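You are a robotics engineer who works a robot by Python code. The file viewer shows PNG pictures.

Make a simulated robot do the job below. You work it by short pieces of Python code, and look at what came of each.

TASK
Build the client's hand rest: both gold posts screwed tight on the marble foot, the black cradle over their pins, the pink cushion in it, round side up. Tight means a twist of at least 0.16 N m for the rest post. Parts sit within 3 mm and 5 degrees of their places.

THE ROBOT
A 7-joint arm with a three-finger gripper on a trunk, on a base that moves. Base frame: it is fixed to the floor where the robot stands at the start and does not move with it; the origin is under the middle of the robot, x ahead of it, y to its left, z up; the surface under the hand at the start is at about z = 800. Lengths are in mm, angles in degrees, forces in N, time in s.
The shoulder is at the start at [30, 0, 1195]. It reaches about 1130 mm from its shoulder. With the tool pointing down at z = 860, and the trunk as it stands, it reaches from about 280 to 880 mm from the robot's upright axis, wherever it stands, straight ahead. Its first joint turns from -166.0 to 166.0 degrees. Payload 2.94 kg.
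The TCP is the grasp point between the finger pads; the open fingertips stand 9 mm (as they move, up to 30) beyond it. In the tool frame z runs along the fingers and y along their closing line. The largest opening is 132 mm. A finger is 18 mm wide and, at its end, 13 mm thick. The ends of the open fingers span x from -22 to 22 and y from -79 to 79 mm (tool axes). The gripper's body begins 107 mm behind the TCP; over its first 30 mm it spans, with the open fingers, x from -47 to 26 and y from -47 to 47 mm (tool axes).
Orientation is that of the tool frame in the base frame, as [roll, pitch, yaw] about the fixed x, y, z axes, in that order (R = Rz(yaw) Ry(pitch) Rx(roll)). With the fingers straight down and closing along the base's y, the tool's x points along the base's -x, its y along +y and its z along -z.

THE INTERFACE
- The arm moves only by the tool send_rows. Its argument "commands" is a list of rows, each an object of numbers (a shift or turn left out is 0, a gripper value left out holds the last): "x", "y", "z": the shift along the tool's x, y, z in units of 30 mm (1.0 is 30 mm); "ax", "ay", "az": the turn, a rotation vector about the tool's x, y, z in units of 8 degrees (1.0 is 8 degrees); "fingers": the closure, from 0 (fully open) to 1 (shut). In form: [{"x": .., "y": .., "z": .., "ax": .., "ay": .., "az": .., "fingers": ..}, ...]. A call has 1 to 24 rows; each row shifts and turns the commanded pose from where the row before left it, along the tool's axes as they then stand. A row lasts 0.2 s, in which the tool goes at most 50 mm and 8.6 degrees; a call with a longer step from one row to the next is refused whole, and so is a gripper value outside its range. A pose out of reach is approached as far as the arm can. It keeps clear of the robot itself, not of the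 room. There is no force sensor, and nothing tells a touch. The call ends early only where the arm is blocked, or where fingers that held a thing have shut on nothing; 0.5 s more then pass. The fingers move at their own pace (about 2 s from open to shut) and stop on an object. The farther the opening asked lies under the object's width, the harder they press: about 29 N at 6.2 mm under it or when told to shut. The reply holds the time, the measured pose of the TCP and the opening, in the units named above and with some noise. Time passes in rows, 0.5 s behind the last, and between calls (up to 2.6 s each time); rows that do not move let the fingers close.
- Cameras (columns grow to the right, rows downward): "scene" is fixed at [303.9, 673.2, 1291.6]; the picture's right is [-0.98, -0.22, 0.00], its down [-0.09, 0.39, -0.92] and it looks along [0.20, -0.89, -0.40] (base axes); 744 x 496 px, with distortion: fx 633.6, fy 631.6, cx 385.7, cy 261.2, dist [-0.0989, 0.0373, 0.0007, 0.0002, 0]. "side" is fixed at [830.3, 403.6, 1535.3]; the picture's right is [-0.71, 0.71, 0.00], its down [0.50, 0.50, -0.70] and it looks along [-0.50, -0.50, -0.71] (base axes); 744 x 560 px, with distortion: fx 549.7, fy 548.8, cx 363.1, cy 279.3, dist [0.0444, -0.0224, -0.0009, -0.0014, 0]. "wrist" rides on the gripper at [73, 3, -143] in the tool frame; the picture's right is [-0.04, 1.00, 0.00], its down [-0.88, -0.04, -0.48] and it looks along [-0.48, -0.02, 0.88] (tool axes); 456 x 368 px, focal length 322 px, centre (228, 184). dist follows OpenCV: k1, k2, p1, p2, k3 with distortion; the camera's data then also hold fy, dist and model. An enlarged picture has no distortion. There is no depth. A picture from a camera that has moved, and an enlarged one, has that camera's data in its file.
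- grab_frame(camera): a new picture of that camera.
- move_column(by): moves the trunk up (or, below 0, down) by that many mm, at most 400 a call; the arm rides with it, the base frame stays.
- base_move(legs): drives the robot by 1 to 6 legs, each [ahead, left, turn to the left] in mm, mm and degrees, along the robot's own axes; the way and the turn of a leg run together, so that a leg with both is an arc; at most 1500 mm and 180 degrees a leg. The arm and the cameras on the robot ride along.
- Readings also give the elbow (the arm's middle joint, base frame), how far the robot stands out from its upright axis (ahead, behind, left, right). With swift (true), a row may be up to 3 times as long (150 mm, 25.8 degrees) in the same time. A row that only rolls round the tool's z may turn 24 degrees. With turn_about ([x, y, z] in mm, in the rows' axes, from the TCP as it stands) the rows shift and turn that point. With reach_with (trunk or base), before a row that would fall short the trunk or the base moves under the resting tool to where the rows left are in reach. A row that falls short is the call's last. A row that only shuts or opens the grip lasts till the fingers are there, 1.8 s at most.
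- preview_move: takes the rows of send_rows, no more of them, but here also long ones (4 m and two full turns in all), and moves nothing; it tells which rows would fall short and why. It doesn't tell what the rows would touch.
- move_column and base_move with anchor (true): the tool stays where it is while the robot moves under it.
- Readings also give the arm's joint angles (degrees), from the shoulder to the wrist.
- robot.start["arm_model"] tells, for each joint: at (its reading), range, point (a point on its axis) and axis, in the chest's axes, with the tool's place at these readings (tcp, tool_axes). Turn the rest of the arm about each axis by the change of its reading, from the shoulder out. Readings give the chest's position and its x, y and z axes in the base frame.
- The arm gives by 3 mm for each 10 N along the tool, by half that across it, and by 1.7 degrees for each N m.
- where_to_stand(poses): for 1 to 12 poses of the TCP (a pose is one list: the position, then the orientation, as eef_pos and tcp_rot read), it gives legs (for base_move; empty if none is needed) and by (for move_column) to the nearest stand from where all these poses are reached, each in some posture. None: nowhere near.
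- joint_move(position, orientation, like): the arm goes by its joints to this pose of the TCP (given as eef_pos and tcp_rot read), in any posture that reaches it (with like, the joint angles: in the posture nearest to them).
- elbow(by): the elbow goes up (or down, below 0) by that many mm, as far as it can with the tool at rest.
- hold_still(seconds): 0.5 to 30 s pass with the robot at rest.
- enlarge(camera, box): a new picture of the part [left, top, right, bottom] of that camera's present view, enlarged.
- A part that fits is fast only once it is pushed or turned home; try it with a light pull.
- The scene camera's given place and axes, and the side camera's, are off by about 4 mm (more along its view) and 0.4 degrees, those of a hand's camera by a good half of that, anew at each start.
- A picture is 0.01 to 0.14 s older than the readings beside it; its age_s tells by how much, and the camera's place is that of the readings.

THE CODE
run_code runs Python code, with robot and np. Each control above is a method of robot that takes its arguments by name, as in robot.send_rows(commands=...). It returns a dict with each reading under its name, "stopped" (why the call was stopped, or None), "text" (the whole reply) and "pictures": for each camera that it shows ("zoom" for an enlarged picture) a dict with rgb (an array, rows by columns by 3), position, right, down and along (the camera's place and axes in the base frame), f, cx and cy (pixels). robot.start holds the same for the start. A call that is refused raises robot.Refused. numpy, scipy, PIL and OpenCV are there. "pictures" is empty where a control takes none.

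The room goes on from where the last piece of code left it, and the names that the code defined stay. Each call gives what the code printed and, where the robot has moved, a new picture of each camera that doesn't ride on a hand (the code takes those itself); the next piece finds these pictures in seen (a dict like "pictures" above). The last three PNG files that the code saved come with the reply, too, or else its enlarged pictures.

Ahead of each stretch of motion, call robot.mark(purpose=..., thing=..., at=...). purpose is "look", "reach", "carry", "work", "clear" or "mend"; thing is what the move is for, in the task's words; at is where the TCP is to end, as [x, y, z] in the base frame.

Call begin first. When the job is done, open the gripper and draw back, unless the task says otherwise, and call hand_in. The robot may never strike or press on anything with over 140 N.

Request:
begin()

```text
The code runs in /workdir/runs/start0.
t: 0.0
eef_pos: [333.3, -370.8, 1144.3]
tcp_rot: [179.9, -0.1, -179.9]
gripper_width: 132.0
joint angles: [51.0, -3.6, 26.0, 101.3, 0.1, 56.2, -51.0]
elbow: [96.8, -82.5, 1605.5]
trunk travel left (down, up): [-259.0, 281.0]
robot x, y, heading: [-2.4, 0.9, 0.1]
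stands out: [397.0, 270.0, 270.0, 460.0]
chest position: [3.5, -1.4, 1192.9]
chest axes: [[1.0, 0.0, -0.0024], [0.0, 1.0, 0.0014], [0.0024, -0.0014, 1.0]]
at 0 s; pictures: scene, side
```

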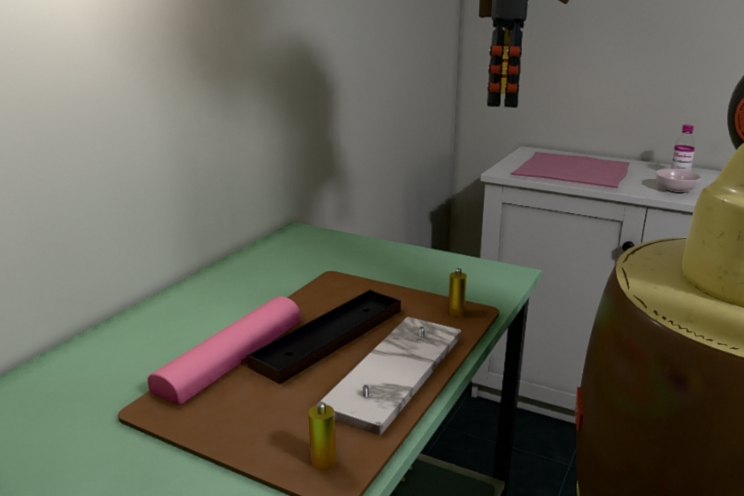

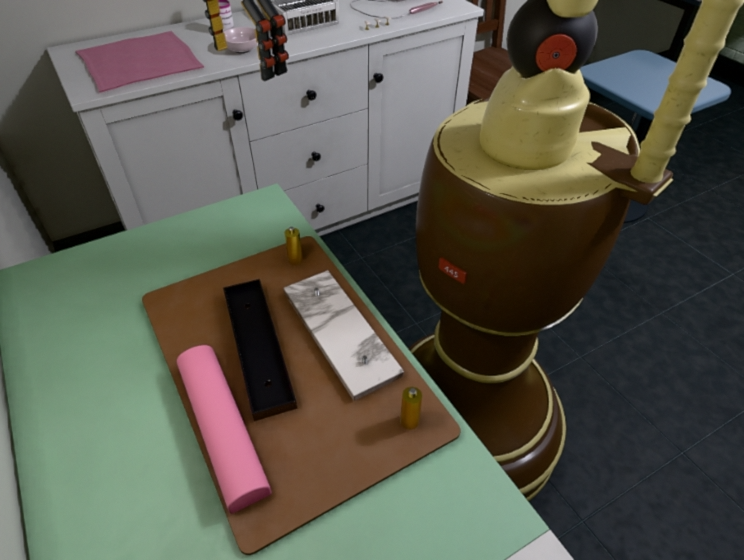

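```python
import json
s=robot.start
print({k:(v if k not in('pictures','text') else None) for k,v in s.items()})
for c,p in s['pictures'].items():
    print(c,{k:v for k,v in p.items() if k!='rgb'})
r=robot.enlarge(camera='scene',box=[290,370,410,490])
print({k:v for k,v in r['pictures']['zoom'].items() if k!='rgb'}, r['pictures']['zoom']['rgb'].shape)
print(r['text'])
r=robot.enlarge(camera='scene',box=[390,250,490,350])
r=robot.enlarge(camera='side',box=[330,330,450,450])
```

```text
{'stopped': None, 'text': None, 't': 0.0, 'eef_pos': [333.3, -370.8, 1144.3], 'tcp_rot': [179.9, -0.1, -179.9], 'gripper_width': 132.0, 'joint angles': [51.0, -3.6, 26.0, 101.3, 0.1, 56.2, -51.0], 'elbow': [96.8, -82.5, 1605.5], 'trunk travel left (down, up)': [-259.0, 281.0], 'robot x, y, heading': [-2.4, 0.9, 0.1], 'stands out': [397.0, 270.0, 270.0, 460.0], 'chest position': [3.5, -1.4, 1192.9], 'chest axes': [[1.0, 0.0, -0.0024], [0.0, 1.0, 0.0014], [0.0024, -0.0014, 1.0]], 'pictures': None, 'arm_model': {'at': [50.95, -3.57, 25.96, 101.34, 0.05, 56.21, -50.98], 'range': [[-164.0, 164.0], [-84.0, 118.0], [-26.0, 95.0], [2.0, 147.0], [-164.0, 164.0], [-115.0, 115.0], [-172.0, 172.0]], 'point': [[27.6, 1.4, -176.9], [27.2, 1.7, 1.1], [17.8, 12.8, 224.3], [95.2, -82.9, 415.5], [179.1, -186.2, 377.1], [326.5, -367.8, 221.8], [326.8, -367.9, 151.8]], 'axis': [[0.0024, -0.0014, -1.0], [0.7766, 0.63, 0.001], [0.7766, 0.63, 0.001], [0.7766, 0.63, 0.001], [0.5253, -0.6467, -0.553], [0.7769, 0.6296, 0.0017], [0.0037, -0.0019, -1.0]], 'slides': [False, False, False, False, False, False, False], 'tcp': [327.5, -368.2, -46.2], 'tool_axes': [[-1.0, -0.0001, -0.0037], [0.0, 1.0, -0.0019], [0.0037, -0.0019, -1.0]]}}
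scene {'position': array([ 303.9,  673.2, 1291.6]), 'right': array([-0.9764, -0.2158,  0.    ]), 'down': array([-0.0865,  0.3914, -0.9161]), 'along': array([ 0.1977, -0.8946, -0.4008]), 'f': 633.6, 'cx': 385.7, 'cy': 261.2, 'fy': 631.6, 'dist': array([-0.0989,  0.0373,  0.0007,  0.0002,  0.    ]), 'model': 'radial', 'age_s': 0.071}
wrist {'position': array([ 260.2, -368.5, 1288.5]), 'right': array([4.300e-02, 9.991e-01, 7.000e-04]), 'down': array([ 0.8791, -0.0382,  0.4751]), 'along': array([ 0.4747, -0.0198, -0.8799]), 'f': 321.5, 'cx': 228.0, 'cy': 184.0, 'age_s': 0.036}
side {'position': array([ 830.3,  403.6, 1535.3]), 'right': array([-0.7065,  0.7077,  0.    ]), 'down': array([ 0.5033,  0.5025, -0.703 ]), 'along': array([-0.4975, -0.4966, -0.7112]), 'f': 549.7, 'cx': 363.1, 'cy': 279.3, 'fy': 548.8, 'dist': array([ 0.0444, -0.0224, -0.0009, -0.0014,  0.    ]), 'model': 'radial', 'age_s': 0.094}
{'position': array([ 303.9,  673.2, 1291.6]), 'right': array([-0.9764, -0.2158,  0.    ]), 'down': array([-0.0865,  0.3914, -0.9161]), 'along': array([ 0.1977, -0.8946, -0.4008]), 'f': 2571.0, 'cx': 519.1, 'cy': -444.3, 'age_s': 0.071} (500, 744, 3)
4.06 times; it has an f, cx and cy of its own
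at 0 s; pictures: 002_zoom.png, 003_zoom.png, 004_zoom.png
```

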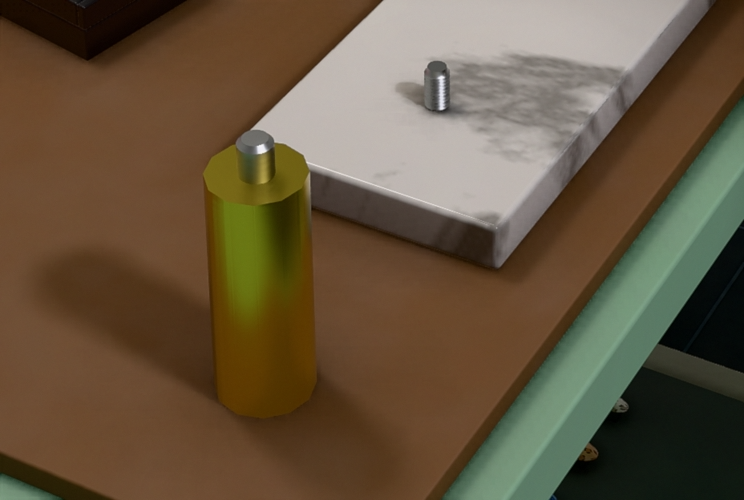

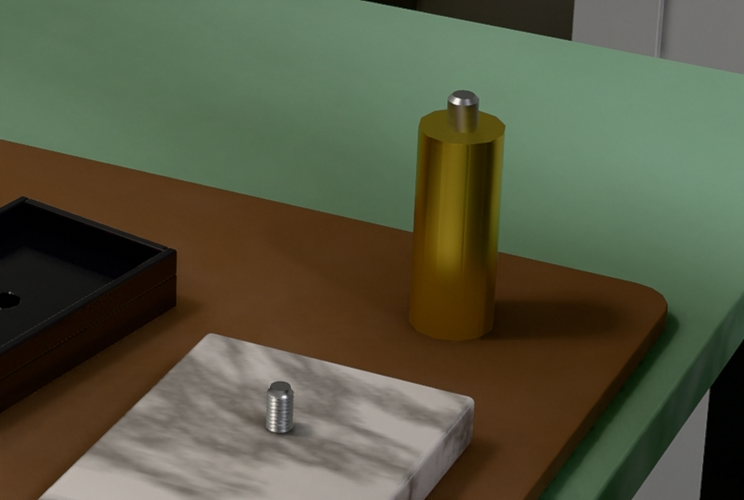

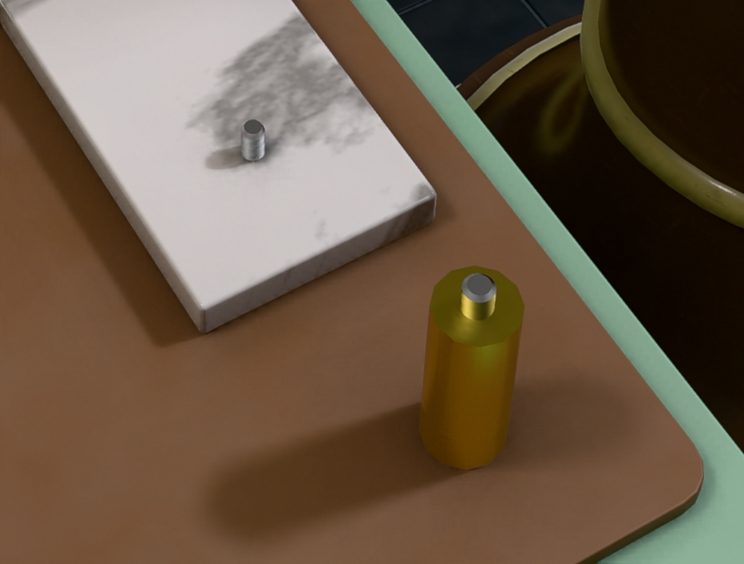

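```python
from PIL import Image, ImageDraw
import cv2
from scipy.spatial.transform import Rotation as Rot
Z={}
def save(p,name,scale=1):
    im=Image.fromarray(np.asarray(p['rgb']).astype(np.uint8))
    if scale!=1: im=im.resize((int(im.width*scale),int(im.height*scale)),Image.LANCZOS)
    im.save(name+'.png')
def zoom(cam,box,name,sv=True):
    r=robot.enlarge(camera=cam,box=[int(b) for b in box]); p=r['pictures']['zoom']; Z[name]=p
    if sv: save(p,name)
    return p
def ray(p,u,v):
    fx=p['f']; fy=p.get('fy',fx)
    if 'dist' in p and p['dist'] is not None:
        K=np.array([[fx,0,p['cx']],[0,fy,p['cy']],[0,0,1.]])
        x,y=cv2.undistortPoints(np.array([[[u,v]]],float),K,np.array(p['dist'],float))[0,0]
    else: x,y=(u-p['cx'])/fx,(v-p['cy'])/fy
    d=np.array(p['along'])+x*np.array(p['right'])+y*np.array(p['down'])
    return np.array(p['position'],float),d/np.linalg.norm(d)
def onz(p,u,v,z):
    o,d=ray(p,u,v); return o+d*(z-o[2])/d[2]
def tri(*obs):
    A=np.zeros((3,3));b=np.zeros(3);R=[]
    for p,u,v in obs:
        o,d=ray(p,u,v);M=np.eye(3)-np.outer(d,d);A+=M;b+=M@o;R.append((o,M))
    X=np.linalg.solve(A,b)
    return X,[round(float(np.linalg.norm(M@(X-o))),2) for o,M in R]
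def proj(p,X):
    v=np.array(X,float)-p['position']; x,y,z=v@p['right'],v@p['down'],v@p['along']
    fx=p['f']; fy=p.get('fy',fx); x/=z;y/=z
    if 'dist' in p and p['dist'] is not None:
        k1,k2,p1,p2,k3=p['dist']; r2=x*x+y*y; k=1+k1*r2+k2*r2**2+k3*r2**3
        x,y=x*k+2*p1*x*y+p2*(r2+2*x*x), y*k+p1*(r2+2*y*y)+2*p2*x*y
    return np.array([p['cx']+fx*x,p['cy']+fy*y])
np.set_printoptions(precision=2,suppress=True)
r=robot.grab_frame(camera='wrist'); print(r.keys(), r['pictures'].keys()); W0=r['pictures']['wrist']; save(W0,'w0',2)
zoom('scene',[440,0,580,120],'g1'); zoom('side',[180,0,320,100],'g2')
```

```text
dict_keys(['stopped', 'text', 'taken', 'pictures']) dict_keys(['wrist'])
at 0 s; pictures: w0.png, g1.png, g2.png
```

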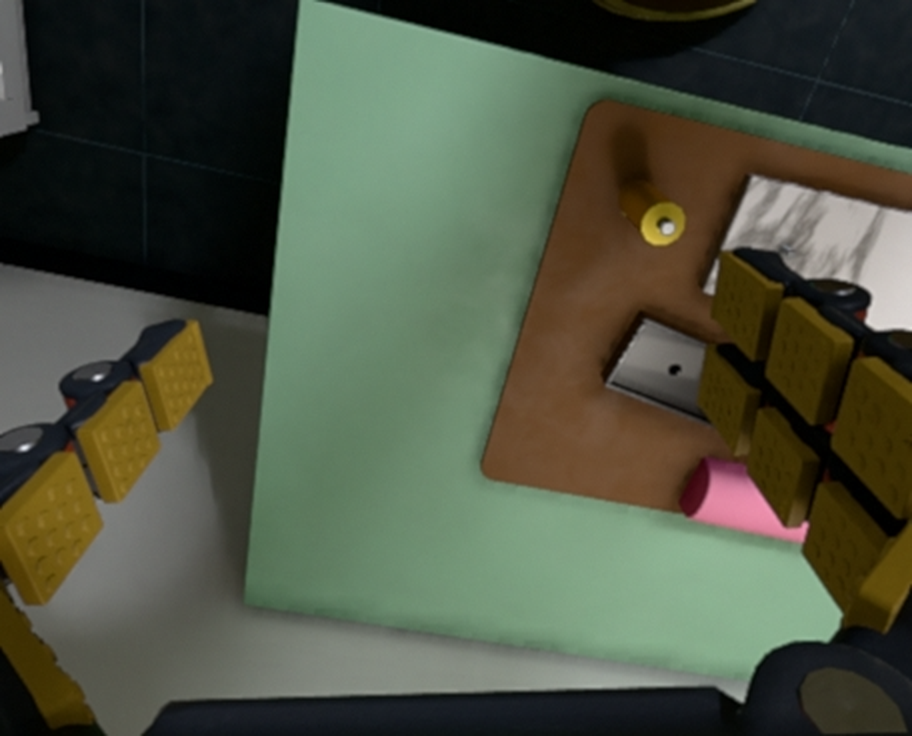

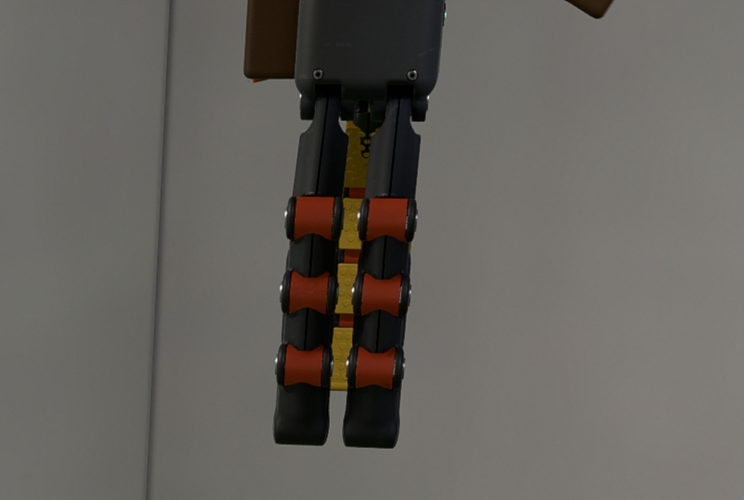

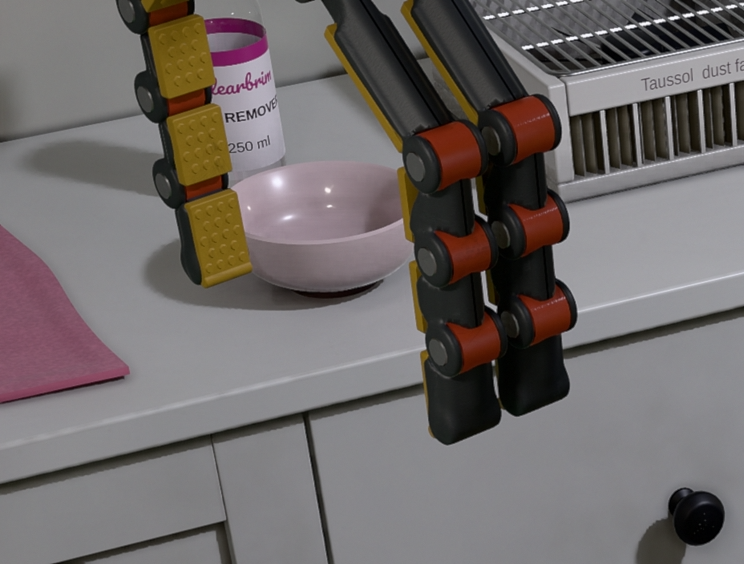

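```python
zoom('side',[200,260,330,430],'cr_side'); zoom('scene',[230,280,420,390],'cr_scene'); zoom('scene',[140,285,320,415],'cu_scene')
for k in ['cr_side','cr_scene','cu_scene']: print(Z[k]['rgb'].shape, Z[k]['f'])
```

```text
(564, 744, 3) 1826.2
(500, 744, 3) 2459.4
(500, 744, 3) 2376.2
at 0 s; pictures: cr_side.png, cr_scene.png, cu_scene.png
```

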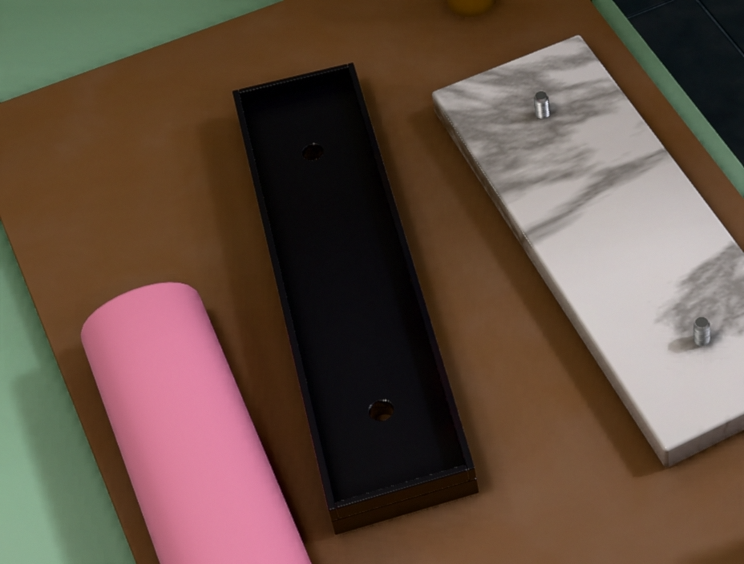

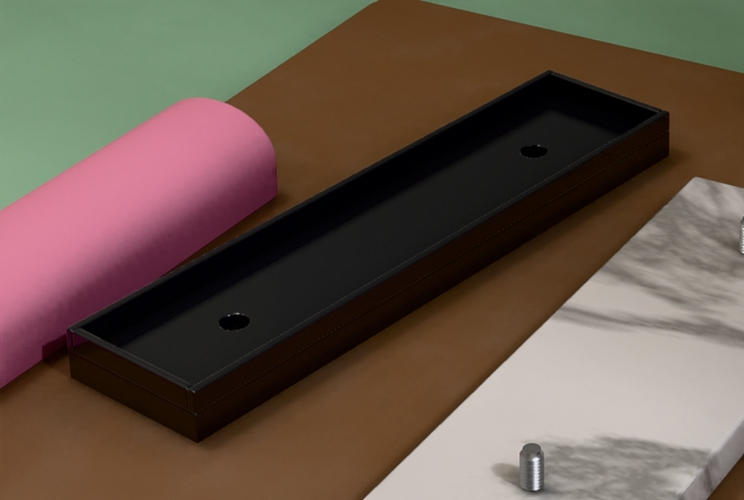

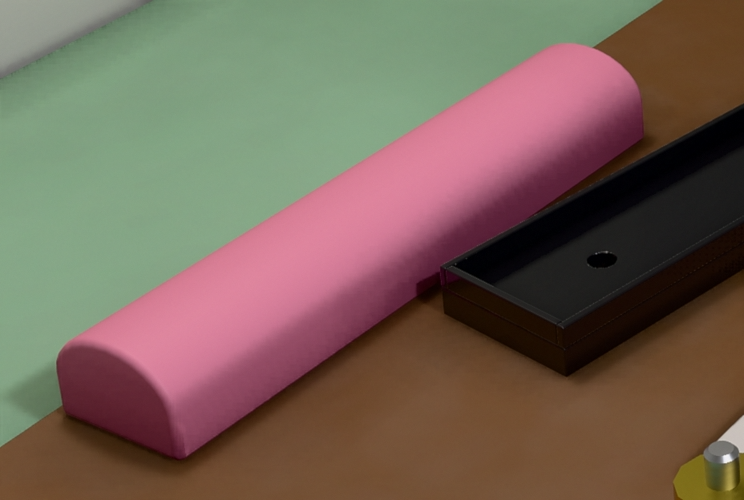

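```python
S=robot.start['pictures']
rough={'studA':((421,327),(317,289)),'studB':((366,387),(364,356)),'pinA':((458,269),(292,227)),'pinB':((321,404),(413,391))}
for k,(a,b) in rough.items():
    print(k,tri((S['scene'],*a),(S['side'],*b)))
def zc(cam,u,v,name,w=60):
    h=w*{'scene':496/744,'side':560/744,'wrist':368/456}[cam]
    return zoom(cam,[u-w/2,v-h/2,u+w/2,v+h/2],name,sv=False)
def montage(names,out,cols=2,gamma=1,grid=False):
    ims=[np.asarray(Z[n]['rgb']).astype(np.uint8) for n in names]
    H=max(i.shape[0] for i in ims);W=max(i.shape[1] for i in ims)
    rows=(len(ims)+cols-1)//cols
    M=np.zeros((H*rows,W*cols,3),np.uint8)
    for j,i in enumerate(ims):
        M[(j//cols)*H:(j//cols)*H+i.shape[0],(j%cols)*W:(j%cols)*W+i.shape[1]]=(255*(i/255.)**gamma).astype(np.uint8)
    Image.fromarray(M).save(out+'.png'); print(out,'tile',W,H)
for k,(a,b) in rough.items():
    dv=5 if 'stud' in k else 20
    w=60 if 'stud' in k else 120
    zc('scene',a[0],a[1]+dv+(8 if 'pin' in k else 0),k+'_sc',w); zc('side',b[0],b[1]+dv,k+'_sd',w*0.75)
montage(['studA_sc','studA_sd','studB_sc','studB_sd'],'m1'); montage(['pinA_sc','pinA_sd','pinB_sc','pinB_sd'],'m2')
```

```text
studA (array([ 423.62, -115.38,  843.43]), [4.06, 4.06])
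studB (array([465.68,  41.74, 840.05]), [3.82, 3.82])
pinA (array([ 383.96, -223.27,  893.12]), [5.96, 5.96])
pinB (array([485.96, 156.41, 891.84]), [1.95, 1.95])
m1 tile 744 564
m2 tile 744 564
at 0 s; pictures: m1.png, m2.png
```

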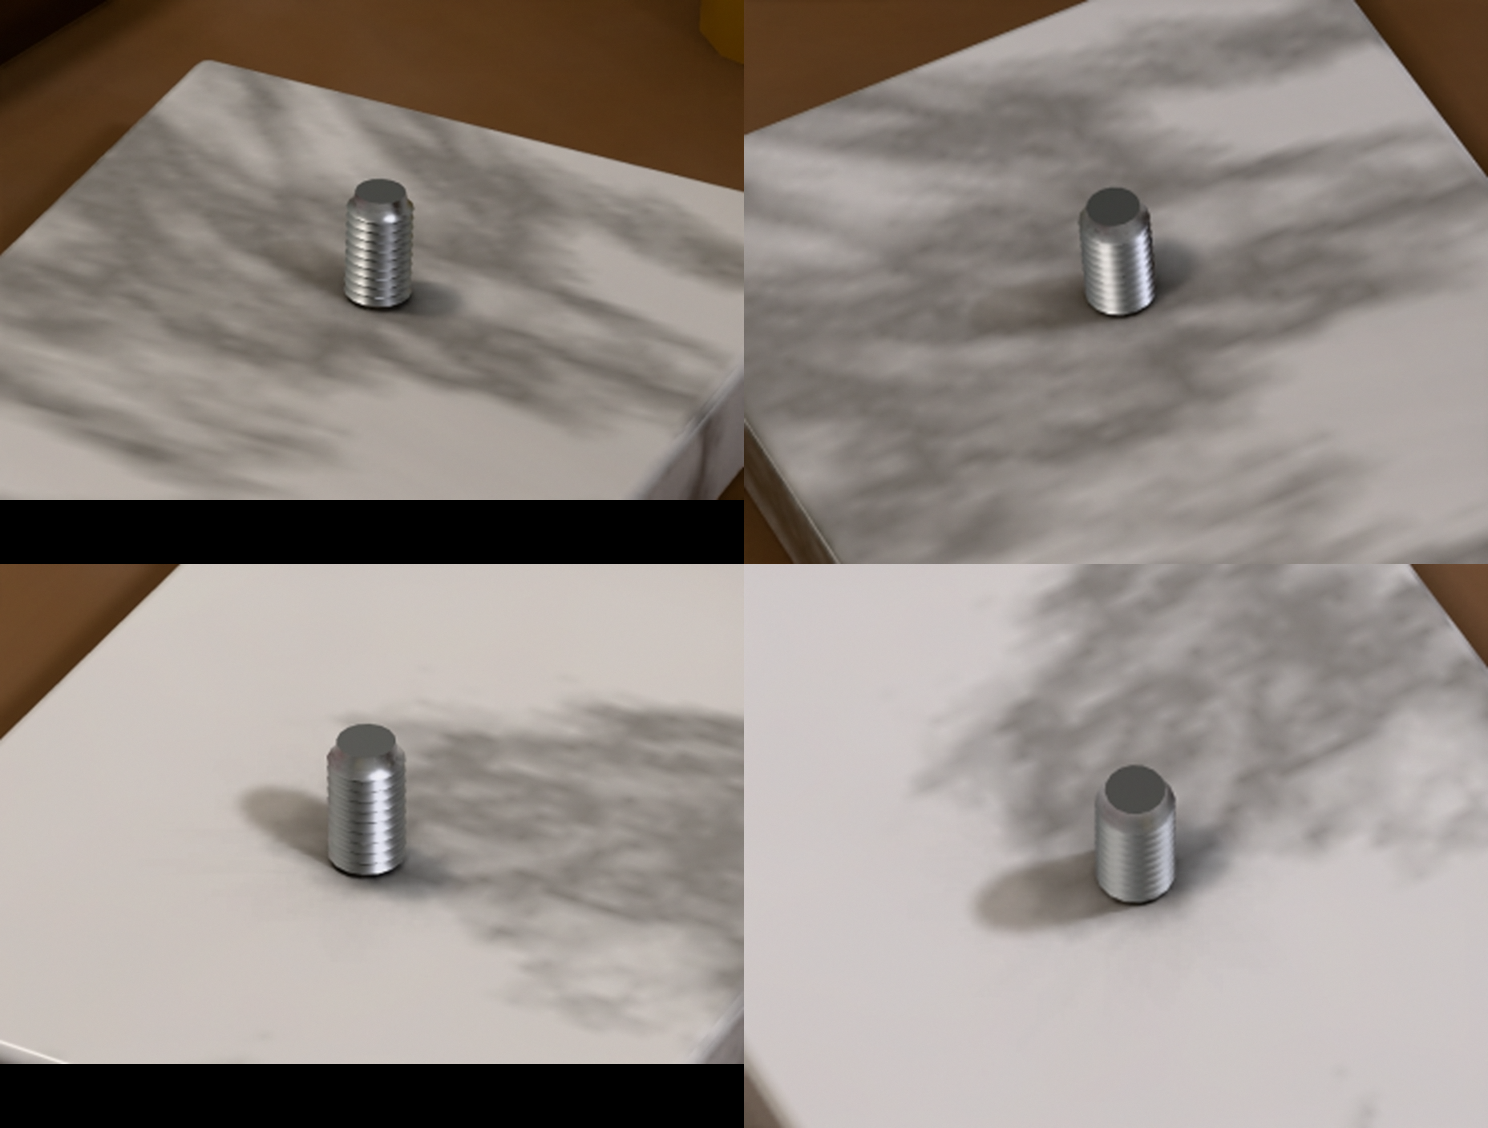

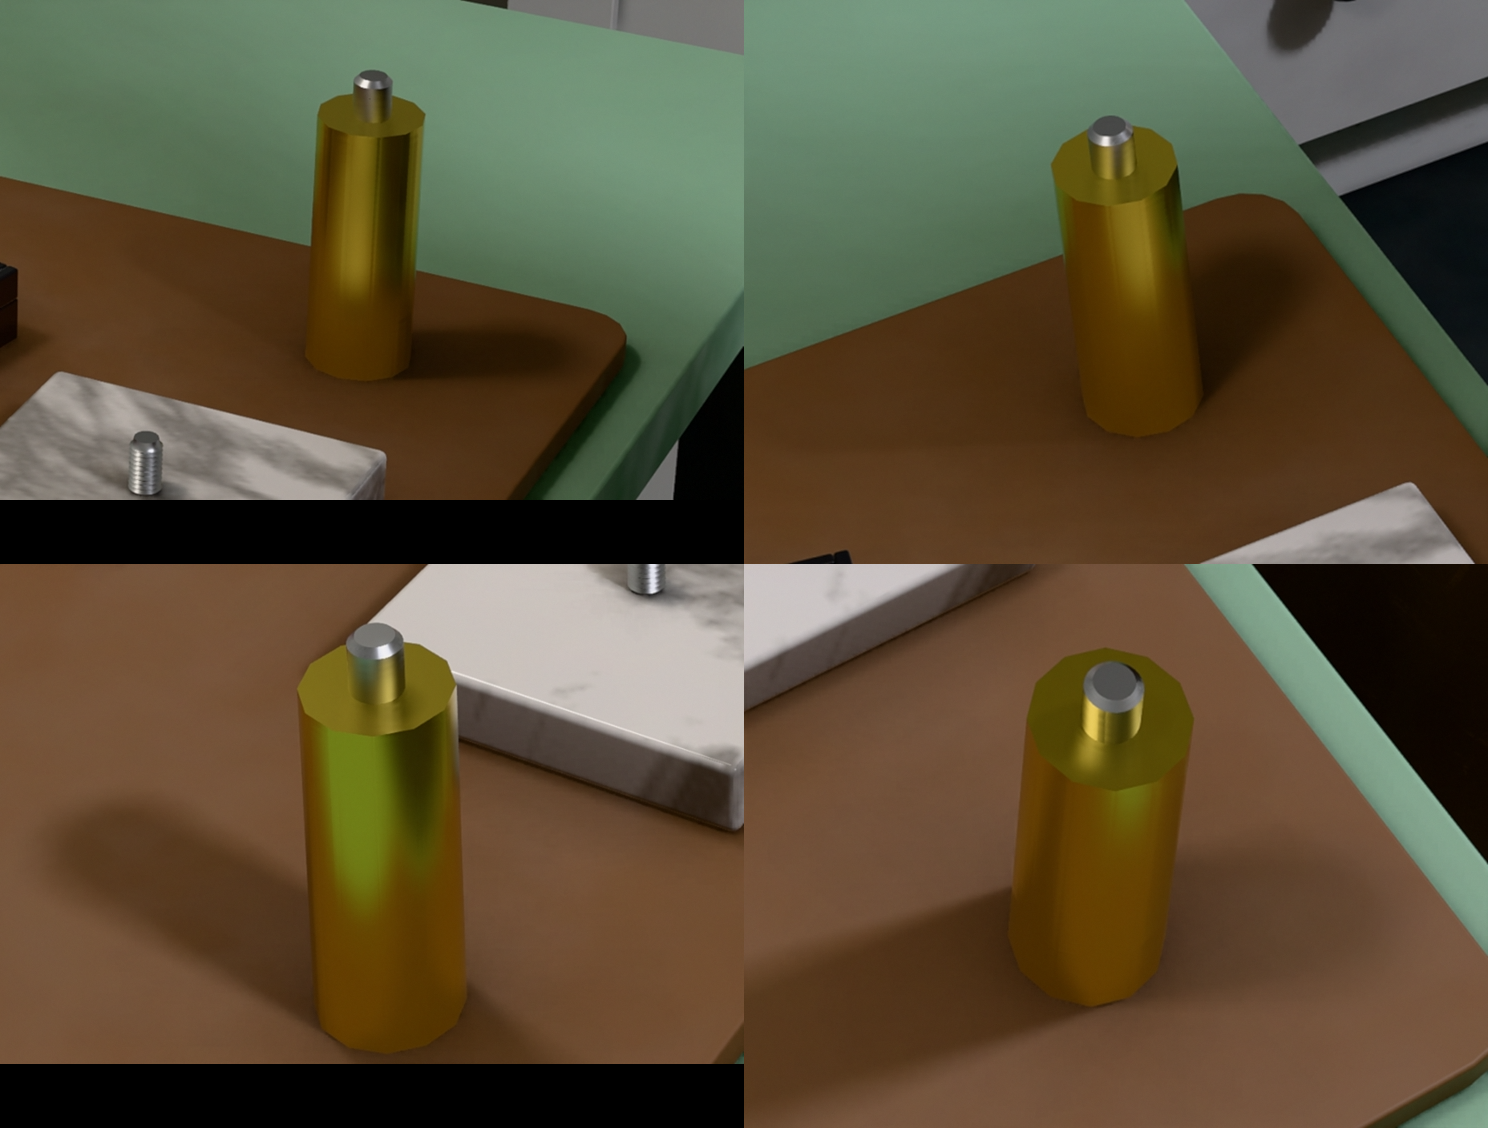

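```python
zc('wrist',328,105,'w0_pinA',76); zc('wrist',330,182,'w0_cr',76); zc('wrist',382,115,'w0_marb',76); zc('wrist',90,190,'w0_f',76)
montage(['w0_pinA','w0_cr','w0_marb','w0_f'],'m1')
zc('scene',385,305,'crA_sc',60); zc('side',245,297,'crA_sd',60); zc('scene',275,363,'crB_sc',70); zc('side',272,398,'crB_sd',70)
montage(['crA_sc','crA_sd','crB_sc','crB_sd'],'m2',gamma=0.5)
zc('scene',433,330,'mA_sc',70); zc('side',308,285,'mA_sd',70); zc('scene',355,412,'mB_sc',90); zc('side',378,383,'mB_sd',70)
montage(['mA_sc','mA_sd','mB_sc','mB_sd'],'m3')
for n in ['w0_pinA','w0_cr','w0_marb']: print({k:v for k,v in Z[n].items() if k!='rgb'})
```

```text
m1 tile 456 368
m2 tile 744 564
m3 tile 744 564
{'position': array([ 260.2, -368.5, 1288.5]), 'right': array([0.04, 1.  , 0.  ]), 'down': array([ 0.88, -0.04,  0.48]), 'along': array([ 0.47, -0.02, -0.88]), 'f': 1929.1, 'cx': -372.0, 'cy': 661.0, 'age_s': 0.036}
{'position': array([ 260.2, -368.5, 1288.5]), 'right': array([0.04, 1.  , 0.  ]), 'down': array([ 0.88, -0.04,  0.48]), 'along': array([ 0.47, -0.02, -0.88]), 'f': 1929.1, 'cx': -384.0, 'cy': 199.0, 'age_s': 0.036}
{'position': array([ 260.2, -368.5, 1288.5]), 'right': array([0.04, 1.  , 0.  ]), 'down': array([ 0.88, -0.04,  0.48]), 'along': array([ 0.47, -0.02, -0.88]), 'f': 1929.1, 'cx': -696.0, 'cy': 601.0, 'age_s': 0.036}
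at 0 s; pictures: m1.png, m2.png, m3.png
```

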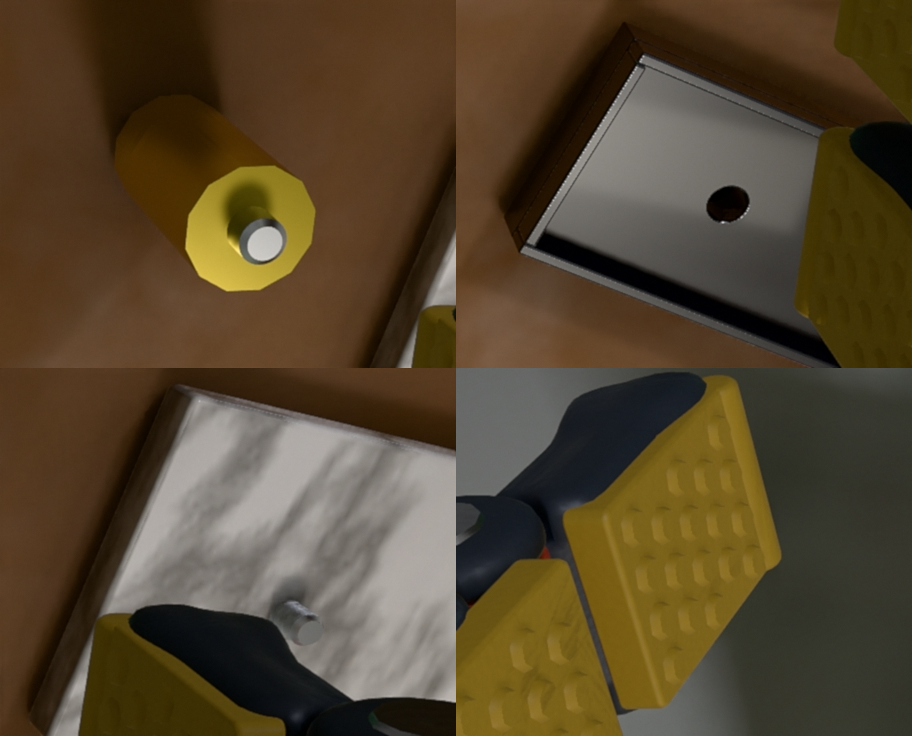

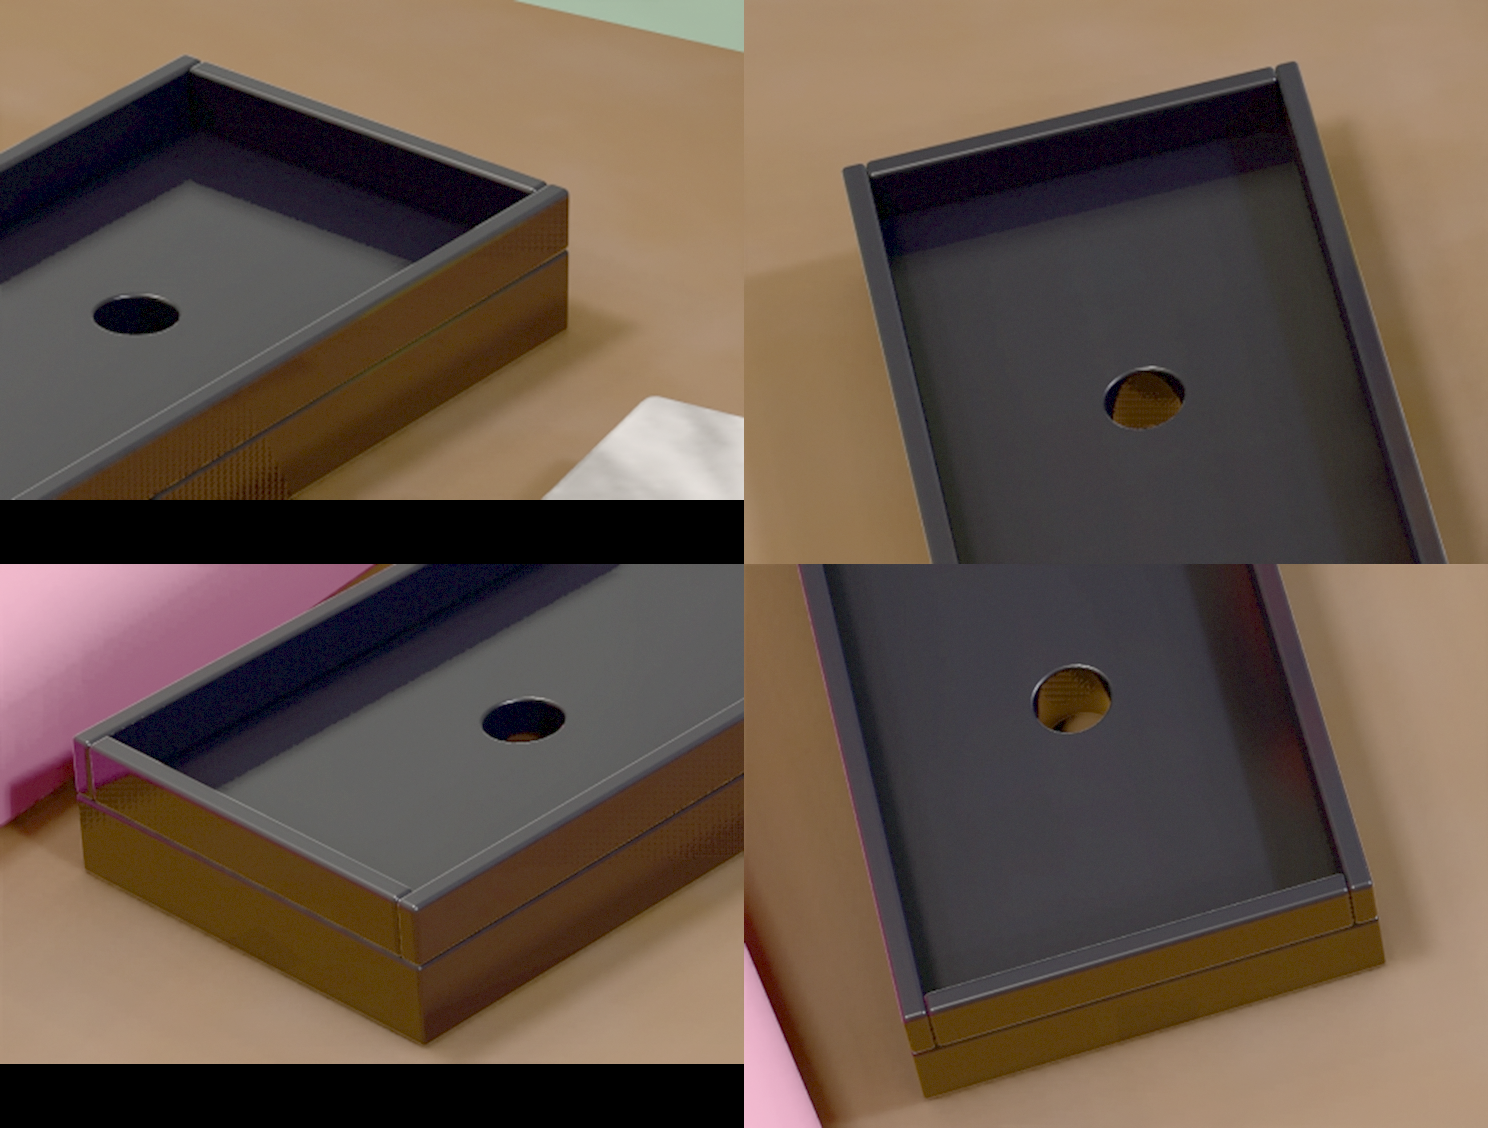

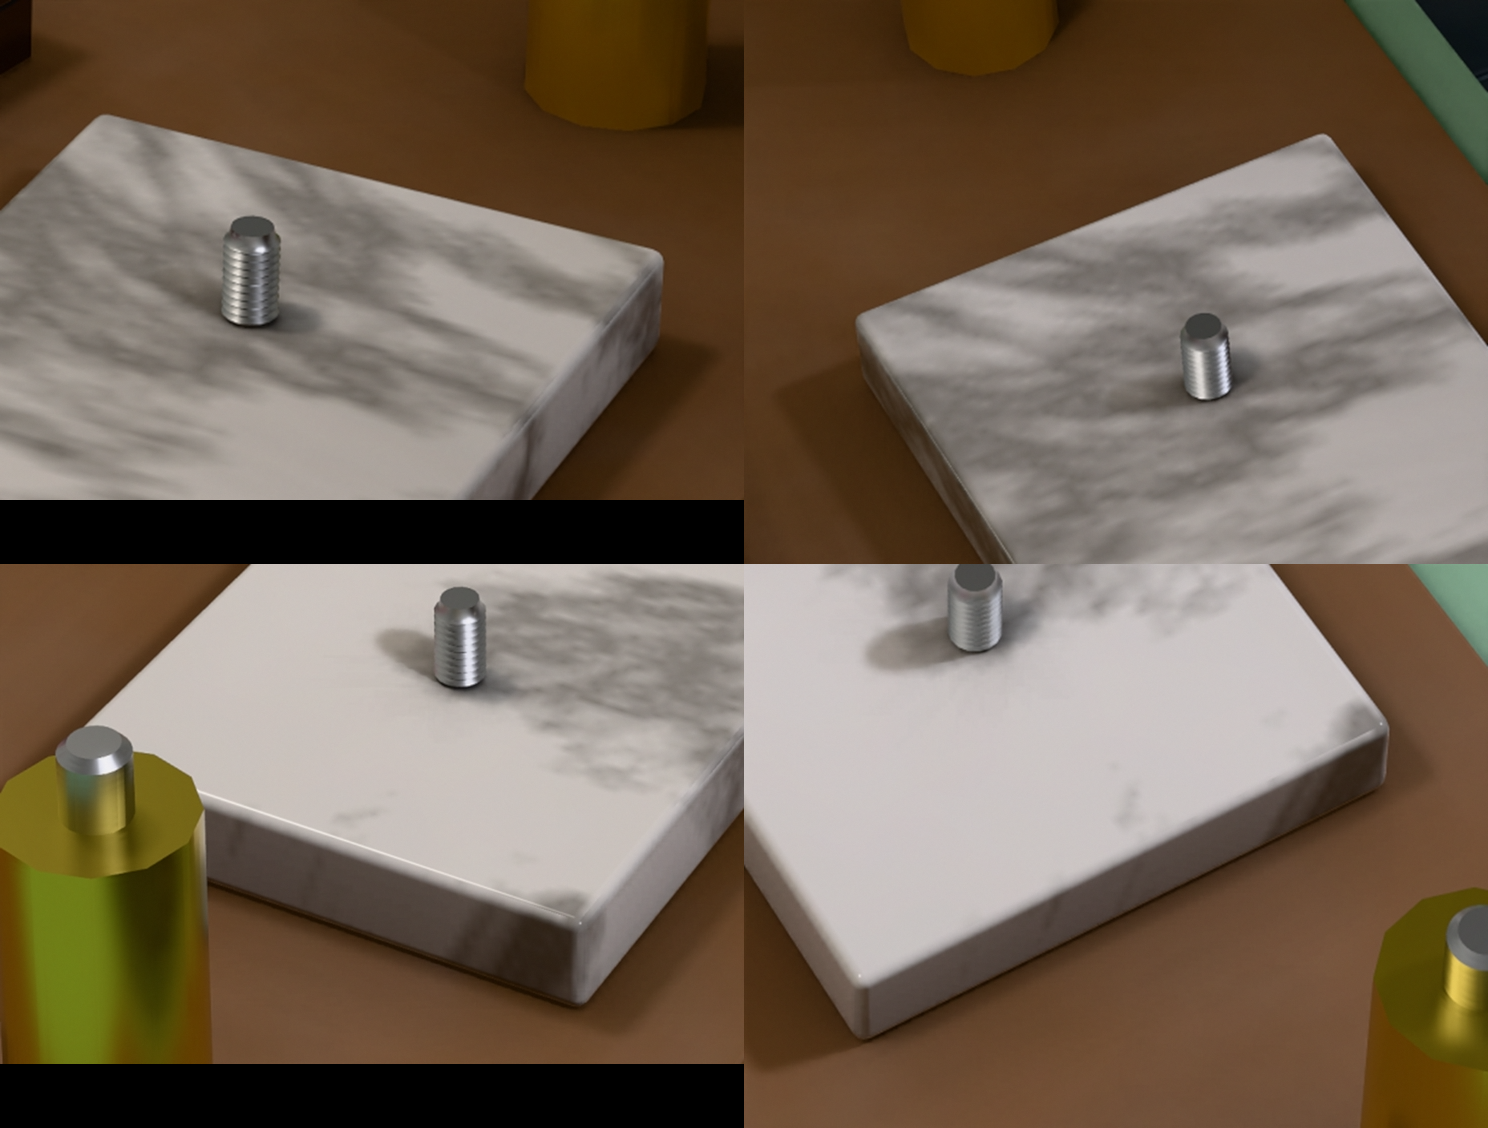

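```python
from scipy.optimize import least_squares
OBS=[]  # (point, zoomname, cam, u, v, sigma_px, posekey)
POSE={}
def pose_of(r): return np.array(r['eef_pos'],float), Rot.from_euler('xyz',r['tcp_rot'],degrees=True).as_matrix()
POSE['p0']=pose_of(robot.start)
def ob(pt,zn,u,v,s=1.5,pk=None):
    p=Z[zn]; 
    cam='scene' if np.allclose(p['position'],S['scene']['position']) else 'side' if np.allclose(p['position'],S['side']['position']) else 'wrist'
    OBS.append((pt,zn,cam,u,v,s,pk))
ob('studA','studA_sc',380.5,191);ob('studA','studA_sd',1113-744,206.5);ob('studB','studB_sc',366,741-564);ob('studB','studB_sd',1135-744,789-564)
ob('pinA','pinA_sc',373,76.5);ob('pinA','pinA_sd',1110-744,125.5);ob('pinB','pinB_sc',374.5,635.5-564);ob('pinB','pinB_sd',1114-744,681-564)
ob('pinA','w0_pinA',264,243,1,'p0');ob('studA','w0_marb',309,631-368,1.5,'p0');ob('holeA','w0_cr',728-456,204,1,'p0')
ob('holeA','crA_sc',136,314);ob('holeA','crA_sd',1144.5-744,398);ob('holeB','crB_sc',524,720-564);ob('holeB','crB_sd',1071.5-744,698.5-564)
ob('topA','pinA_sc',371,115);ob('topA','pinA_sd',1114.5-744,165);ob('topB','pinB_sc',377,688-564);ob('topB','pinB_sd',1110-744,719-564);ob('topA','w0_pinA',251,228.5,1,'p0')
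# cradle top corners: cA1 (far from robot), cA2 (near robot)
ob('cA1','crA_sc',187,54,3);ob('cA1','crA_sd',842-744,167,3);ob('cA1','w0_cr',520-456,252,2,'p0')
ob('cA2','crA_sc',570,189,3);ob('cA2','crA_sd',1297-744,60,3);ob('cA2','w0_cr',642-456,54,2,'p0')
ob('cB1','crB_sc',73,737-564,3);ob('cB1','crB_sd',904-744,1020-564,3)
ob('cB2','crB_sc',417,909-564,3);ob('cB2','crB_sd',1372-744,884-564,3)
ob('cB1b','crB_sc',84,873-564,3);ob('cB1b','crB_sd',924-744,1099-564,3)
ob('cB2b','crB_sc',424,1046-564,3);ob('cB2b','crB_sd',1386-744,963-564,3)
ob('mA1','mA_sc',103,112,4);ob('mA1','mA_sd',853-744,317,4)
ob('mA2','mA_sc',666,252,4);ob('mA2','mA_sd',1326-744,131,4);ob('mA2','w0_marb',191,392-368,3,'p0')
ob('mB2','mB_sc',581,924-564,4);ob('mB2','mB_sd',1391-744,725-564,4)
ob('mB1','mB_sd',862-744,987-564,4)
SAMEZ=[['studA','studB'],['pinA','pinB'],['topA','topB'],['holeA','holeB'],['cA1','cA2','cB1','cB2'],['cB1b','cB2b'],['mA1','mA2','mB1','mB2']]
SAMEXY=[['pinA','topA'],['pinB','topB'],['cB1','cB1b'],['cB2','cB2b']]
TOOLPRIOR={}
EXTRA=[]
CAL={'scene':np.zeros(6),'side':np.zeros(6),'wrist':np.zeros(6)}
def camname(p): return 'scene' if np.allclose(p['position'],S['scene']['position']) else 'side' if np.allclose(p['position'],S['side']['position']) else 'wrist'
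def corr(p,e=None):
    if e is None: e=CAL[camname(p)]
    Rc=np.array([p['right'],p['down'],p['along']]).T
    R2=Rc@Rot.from_rotvec(np.radians(e[3:])).as_matrix()
    q=dict(p); q['position']=p['position']+Rc@e[:3]; q['right'],q['down'],q['along']=R2.T
    return q
PTS={}
def BA(verbose=True):
    names=sorted({o[0] for o in OBS}); pks=sorted({o[6] for o in OBS if o[6]})
    x0=[*CAL['scene'],*CAL['side'],*CAL['wrist']]
    for n in names:
        if n in PTS: X=PTS[n]
        else:
            oo=[o for o in OBS if o[0]==n]
            if n.startswith('T_'): X=np.zeros(3) if n not in TOOLPRIOR else np.array(TOOLPRIOR[n][0],float)
            else: X=tri(*[(corr(Z[o[1]]),o[3],o[4]) for o in oo])[0] if len(oo)>1 else onz(corr(Z[oo[0][1]]),oo[0][3],oo[0][4],825)
        x0+=list(X)
    x0+=[0]*(6*len(pks))
    def unpack(x):
        C={'scene':x[:6],'side':x[6:12],'wrist':x[12:18]}
        P={n:x[18+3*i:21+3*i] for i,n in enumerate(names)}
        k=18+3*len(names)
        D={n:x[k+6*i:k+6*i+6] for i,n in enumerate(pks)}
        return C,P,D
    def res(x,det=False):
        C,P,D=unpack(x); r=[]; dd=[]; cache={}
        DR={k:Rot.from_rotvec(np.radians(d[3:])).as_matrix() for k,d in D.items()}
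        for pt,zn,cam,u,v,s,pk in OBS:
            if zn not in cache:
                q=corr(Z[zn],C[cam])
                if cam=='wrist':
                    t,R=POSE[pk]; dR=DR[pk]
                    q['position']=t+D[pk][:3]+dR@(q['position']-t)
                    for a in ('right','down','along'): q[a]=dR@q[a]
                cache[zn]=q
            q=cache[zn]; X=P[pt]
            if pt.startswith('T_'):
                t,R=POSE[pk]; X=t+D[pk][:3]+DR[pk]@R@X
            e=proj(q,X)-[u,v]; r+=list(e/s); dd.append((pt,zn,e))
        for c in ('scene','side'): r+=list(C[c]/[3,3,5,.3,.3,.3])
        r+=list(C['wrist']/[1.6,1.6,2.5,.17,.17,.17])
        for k in pks: r+=list(D[k]/[.3,.3,.3,.06,.06,.06])
        for g in SAMEZ:
            g=[n for n in g if n in P]
            r+=[(P[n][2]-P[g[0]][2])/.15 for n in g[1:]]
        for a,b in SAMEXY: r+=list((P[a][:2]-P[b][:2])/.1)
        for n,(m,sg) in TOOLPRIOR.items():
            if n in P: r+=list((P[n]-m)/np.array(sg))
        for f in EXTRA: r+=list(np.atleast_1d(f(P)))
        return dd if det else np.array(r)
    sol=least_squares(res,np.array(x0,float),method='lm')
    C,P,D=unpack(sol.x); CAL.update(C); PTS.update(P)
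    sd=np.sqrt(np.diag(np.linalg.pinv(sol.jac.T@sol.jac))); Cs,Ps,Ds=unpack(sd)
    if verbose:
        print('cost',2*sol.cost,'n',len(sol.fun)-len(sol.x))
        for c in C: print(c,C[c],Cs[c])
        for n in names: print(n,P[n],Ps[n])
        for k in pks: print(k,D[k])
        print([(a,b,e.round(1).tolist()) for a,b,e in res(sol.x,True) if np.abs(e).max()>2.5])
BA()
P=PTS
for a,b in [('studA','studB'),('holeA','holeB'),('cA1','cA2'),('cB1','cB2'),('cA1','cB1'),('cA2','cB2'),('mA1','mA2'),('mA2','mB2')]:
    d=P[b]-P[a]; print(a,b,np.linalg.norm(d).round(2),np.degrees(np.arctan2(d[1],d[0])).round(2))
```

```text
cost 14.201039880201185 n 49
scene [ 2.23 -0.79 -5.78  0.28  0.15 -0.11] [2.15 2.28 3.41 0.09 0.13 0.13]
side [-2.12  0.68  3.56 -0.03 -0.33 -0.01] [2.46 2.31 3.39 0.15 0.16 0.14]
wrist [ 0.22  0.3   0.52 -0.   -0.01  0.09] [1.58 1.49 2.01 0.15 0.15 0.14]
cA1 [ 531.37 -256.46  827.66] [2.04 1.96 2.68]
cA2 [ 472.59 -228.13  827.65] [1.95 1.9  2.68]
cB1 [648.9  -14.05 827.67] [2.14 1.85 2.68]
cB1b [648.91 -14.04 806.9 ] [2.14 1.85 2.77]
cB2 [589.77  14.46 827.65] [2.   1.83 2.68]
cB2b [589.78  14.46 806.92] [2.   1.83 2.77]
holeA [ 523.75 -197.5   818.87] [1.99 1.89 2.69]
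holeB [597.68 -44.6  818.87] [2.03 1.82 2.7 ]
mA1 [ 453.56 -185.21  821.75] [1.95 2.02 2.65]
mA2 [ 367.21 -161.97  821.74] [1.89 1.91 2.65]
mB1 [520.69  65.81 821.75] [1.95 1.97 2.66]
mB2 [434.87  88.39 821.77] [1.85 1.96 2.65]
pinA [ 382.67 -238.44  887.57] [1.82 1.78 2.46]
pinB [486.59 147.66 887.59] [1.77 1.92 2.45]
studA [ 422.27 -130.17  836.64] [1.84 1.81 2.58]
studB [466.45  34.01 836.64] [1.8  1.81 2.58]
topA [ 382.67 -238.4   876.52] [1.82 1.78 2.49]
topB [486.6  147.67 876.49] [1.77 1.92 2.49]
p0 [ 0.01  0.01 -0.    0.    0.   -0.01]
[]
studA studB 170.01 74.94
holeA holeB 169.84 64.2
cA1 cA2 65.25 154.27
cB1 cB2 65.64 154.26
cA1 cB1 269.4 64.13
cA2 cB2 269.41 64.22
mA1 mA2 89.43 164.94
mA2 mB2 259.34 74.88
at 0 s; pictures: none, as the robot has not moved
```

```python
def rectify(p,c,z,half=20,res=0.05):
    q=corr(p); n=int(2*half/res)
    xs=c[0]+(np.arange(n)-n/2+.5)*res; ys=c[1]-(np.arange(n)-n/2+.5)*res
    X,Y=np.meshgrid(xs,ys); V=np.stack([X,Y,np.full_like(X,z)],-1)-q['position']
    d=V@q['along']; u=q['cx']+q['f']*(V@q['right'])/d-.5; v=q['cy']+q['f']*(V@q['down'])/d-.5
    return cv2.remap(np.asarray(p['rgb']).astype(np.uint8),u.astype(np.float32),v.astype(np.float32),cv2.INTER_CUBIC)
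im=rectify(Z['w0_pinA'],PTS['topA'],PTS['topA'][2])
m=((im[...,1]>120)).astype(np.uint8); cs,_=cv2.findContours(m,cv2.RETR_EXTERNAL,cv2.CHAIN_APPROX_NONE); c=max(cs,key=cv2.contourArea)[:,0].astype(float)
c=(c-399.5)*.05*[1,-1]; c0=c.mean(0); d=c-c0; th=np.arctan2(d[:,1],d[:,0]); rr=np.hypot(*d.T)
ph=np.angle(((rr-rr.mean())*np.exp(12j*th)).sum())/12
print('A centre',c0,'r',rr.mean(),rr.min(),rr.max(),'vertex angle',np.degrees(ph))
for (u,v) in [(1105,648),(1146,655),(1178,682),(1193,719),(1184,756),(1156,782),(1115,790),(1073,781),(1040,754),(1027,718),(1036,681),(1065,656)]:
    X=onz(corr(Z['pinB_sd']),u-744,v-564,PTS['topB'][2])-PTS['topB']; print(round(np.hypot(X[0],X[1]),1),round(np.degrees(np.arctan2(X[1],X[0]))%30,1),end=' | ')
Image.fromarray(np.hstack([im,rectify(Z['pinB_sd'],PTS['topB'],PTS['topB'][2])])).save('m1.png')

def Rdown(yaw): return Rot.from_euler('xyz',[180,0,yaw],degrees=True).as_matrix()
CMD={'p':POSE['p0'][0].copy(),'R':POSE['p0'][1].copy(),'yaw':180.1,'f':0.0}
def mkrows(poses,fs=None):
    p,R=CMD['p'],CMD['R']; rows=[]
    for i,(p2,R2) in enumerate(poses):
        d=R.T@(np.array(p2)-p)/30; a=np.degrees(Rot.from_matrix(R.T@R2).as_rotvec())/8
        row=dict(x=float(d[0]),y=float(d[1]),z=float(d[2]),ax=float(a[0]),ay=float(a[1]),az=float(a[2]))
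        row={k:round(v,6) for k,v in row.items() if abs(v)>1e-6}
        if fs is not None and fs[i] is not None: row['fingers']=float(fs[i])
        if not row: row={'x':0.0}
        rows.append(row); p,R=np.array(p2,float),R2
    return rows
def prof(n,ramp=0.3):
    t=(np.arange(n)+.5)/n; v=np.minimum(1,np.minimum(t,1-t)/ramp); v=np.sin(v*np.pi/2); return np.cumsum(v)/v.sum()
def bez(ctrl,n,ramp=0.3):
    from scipy.special import comb
    ctrl=np.array(ctrl,float); k=len(ctrl)-1; t=np.linspace(0,1,400)[:,None]
    C=sum(comb(k,i)*t**i*(1-t)**(k-i)*ctrl[i] for i in range(k+1))
    L=np.r_[0,np.cumsum(np.linalg.norm(np.diff(C,axis=0),axis=1))]; s=prof(n,ramp)
    if L[-1]<1e-9: return np.repeat(ctrl[:1],n,0),s
    return np.stack([np.interp(s*L[-1],L,C[:,j]) for j in range(3)],1),s
def plan(ctrl,yaw,n,ramp=0.3):
    ps,s=bez([CMD['p']]+list(ctrl),n,ramp)
    return [(p,Rdown(CMD['yaw']+(yaw-CMD['yaw'])*si)) for p,si in zip(ps,s)]
LOG=[]
def show(r):
    print('t',r['t'],'pos',r['eef_pos'],'rot',r['tcp_rot'],'w',r['gripper_width'],'J',r['joint angles'],'stop',r['stopped'],'| cmd',CMD['p'],round(((CMD['yaw']+180)%360)-180,2),'chest',r['chest position'])
def run(poses,yaw,f=None,fs=None,**kw):
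    global last
    if f is not None: fs=[f]*len(poses)
    r=robot.send_rows(commands=mkrows(poses,fs),**kw); last=r; LOG.append(r)
    CMD.update(p=np.array(poses[-1][0],float),R=poses[-1][1],yaw=yaw); show(r)
    if r['stopped']: print(r['text'])
    return r
def fo(w): return 1-w/132
ps=plan([[382.7,-238.4,1060],[382.7,-238.4,935]],300,18,0.25)
print(); print(robot.preview_move(commands=mkrows(ps))['text'])
```

```text
A centre [ 0.22 -0.05] r 13.707714046588217 13.444134420057555 14.079226255011212 vertex angle 14.864058312751464
13.8 15.0 | 14.2 16.1 | 13.9 15.8 | 13.9 14.3 | 14.0 13.4 | 14.1 14.3 | 13.8 15.1 | 13.9 15.6 | 13.9 15.0 | 13.9 14.9 | 14.1 13.8 | 14.0 14.3 | 
every row is in reach
at 0 s; pictures: scene, side, m1.png
```

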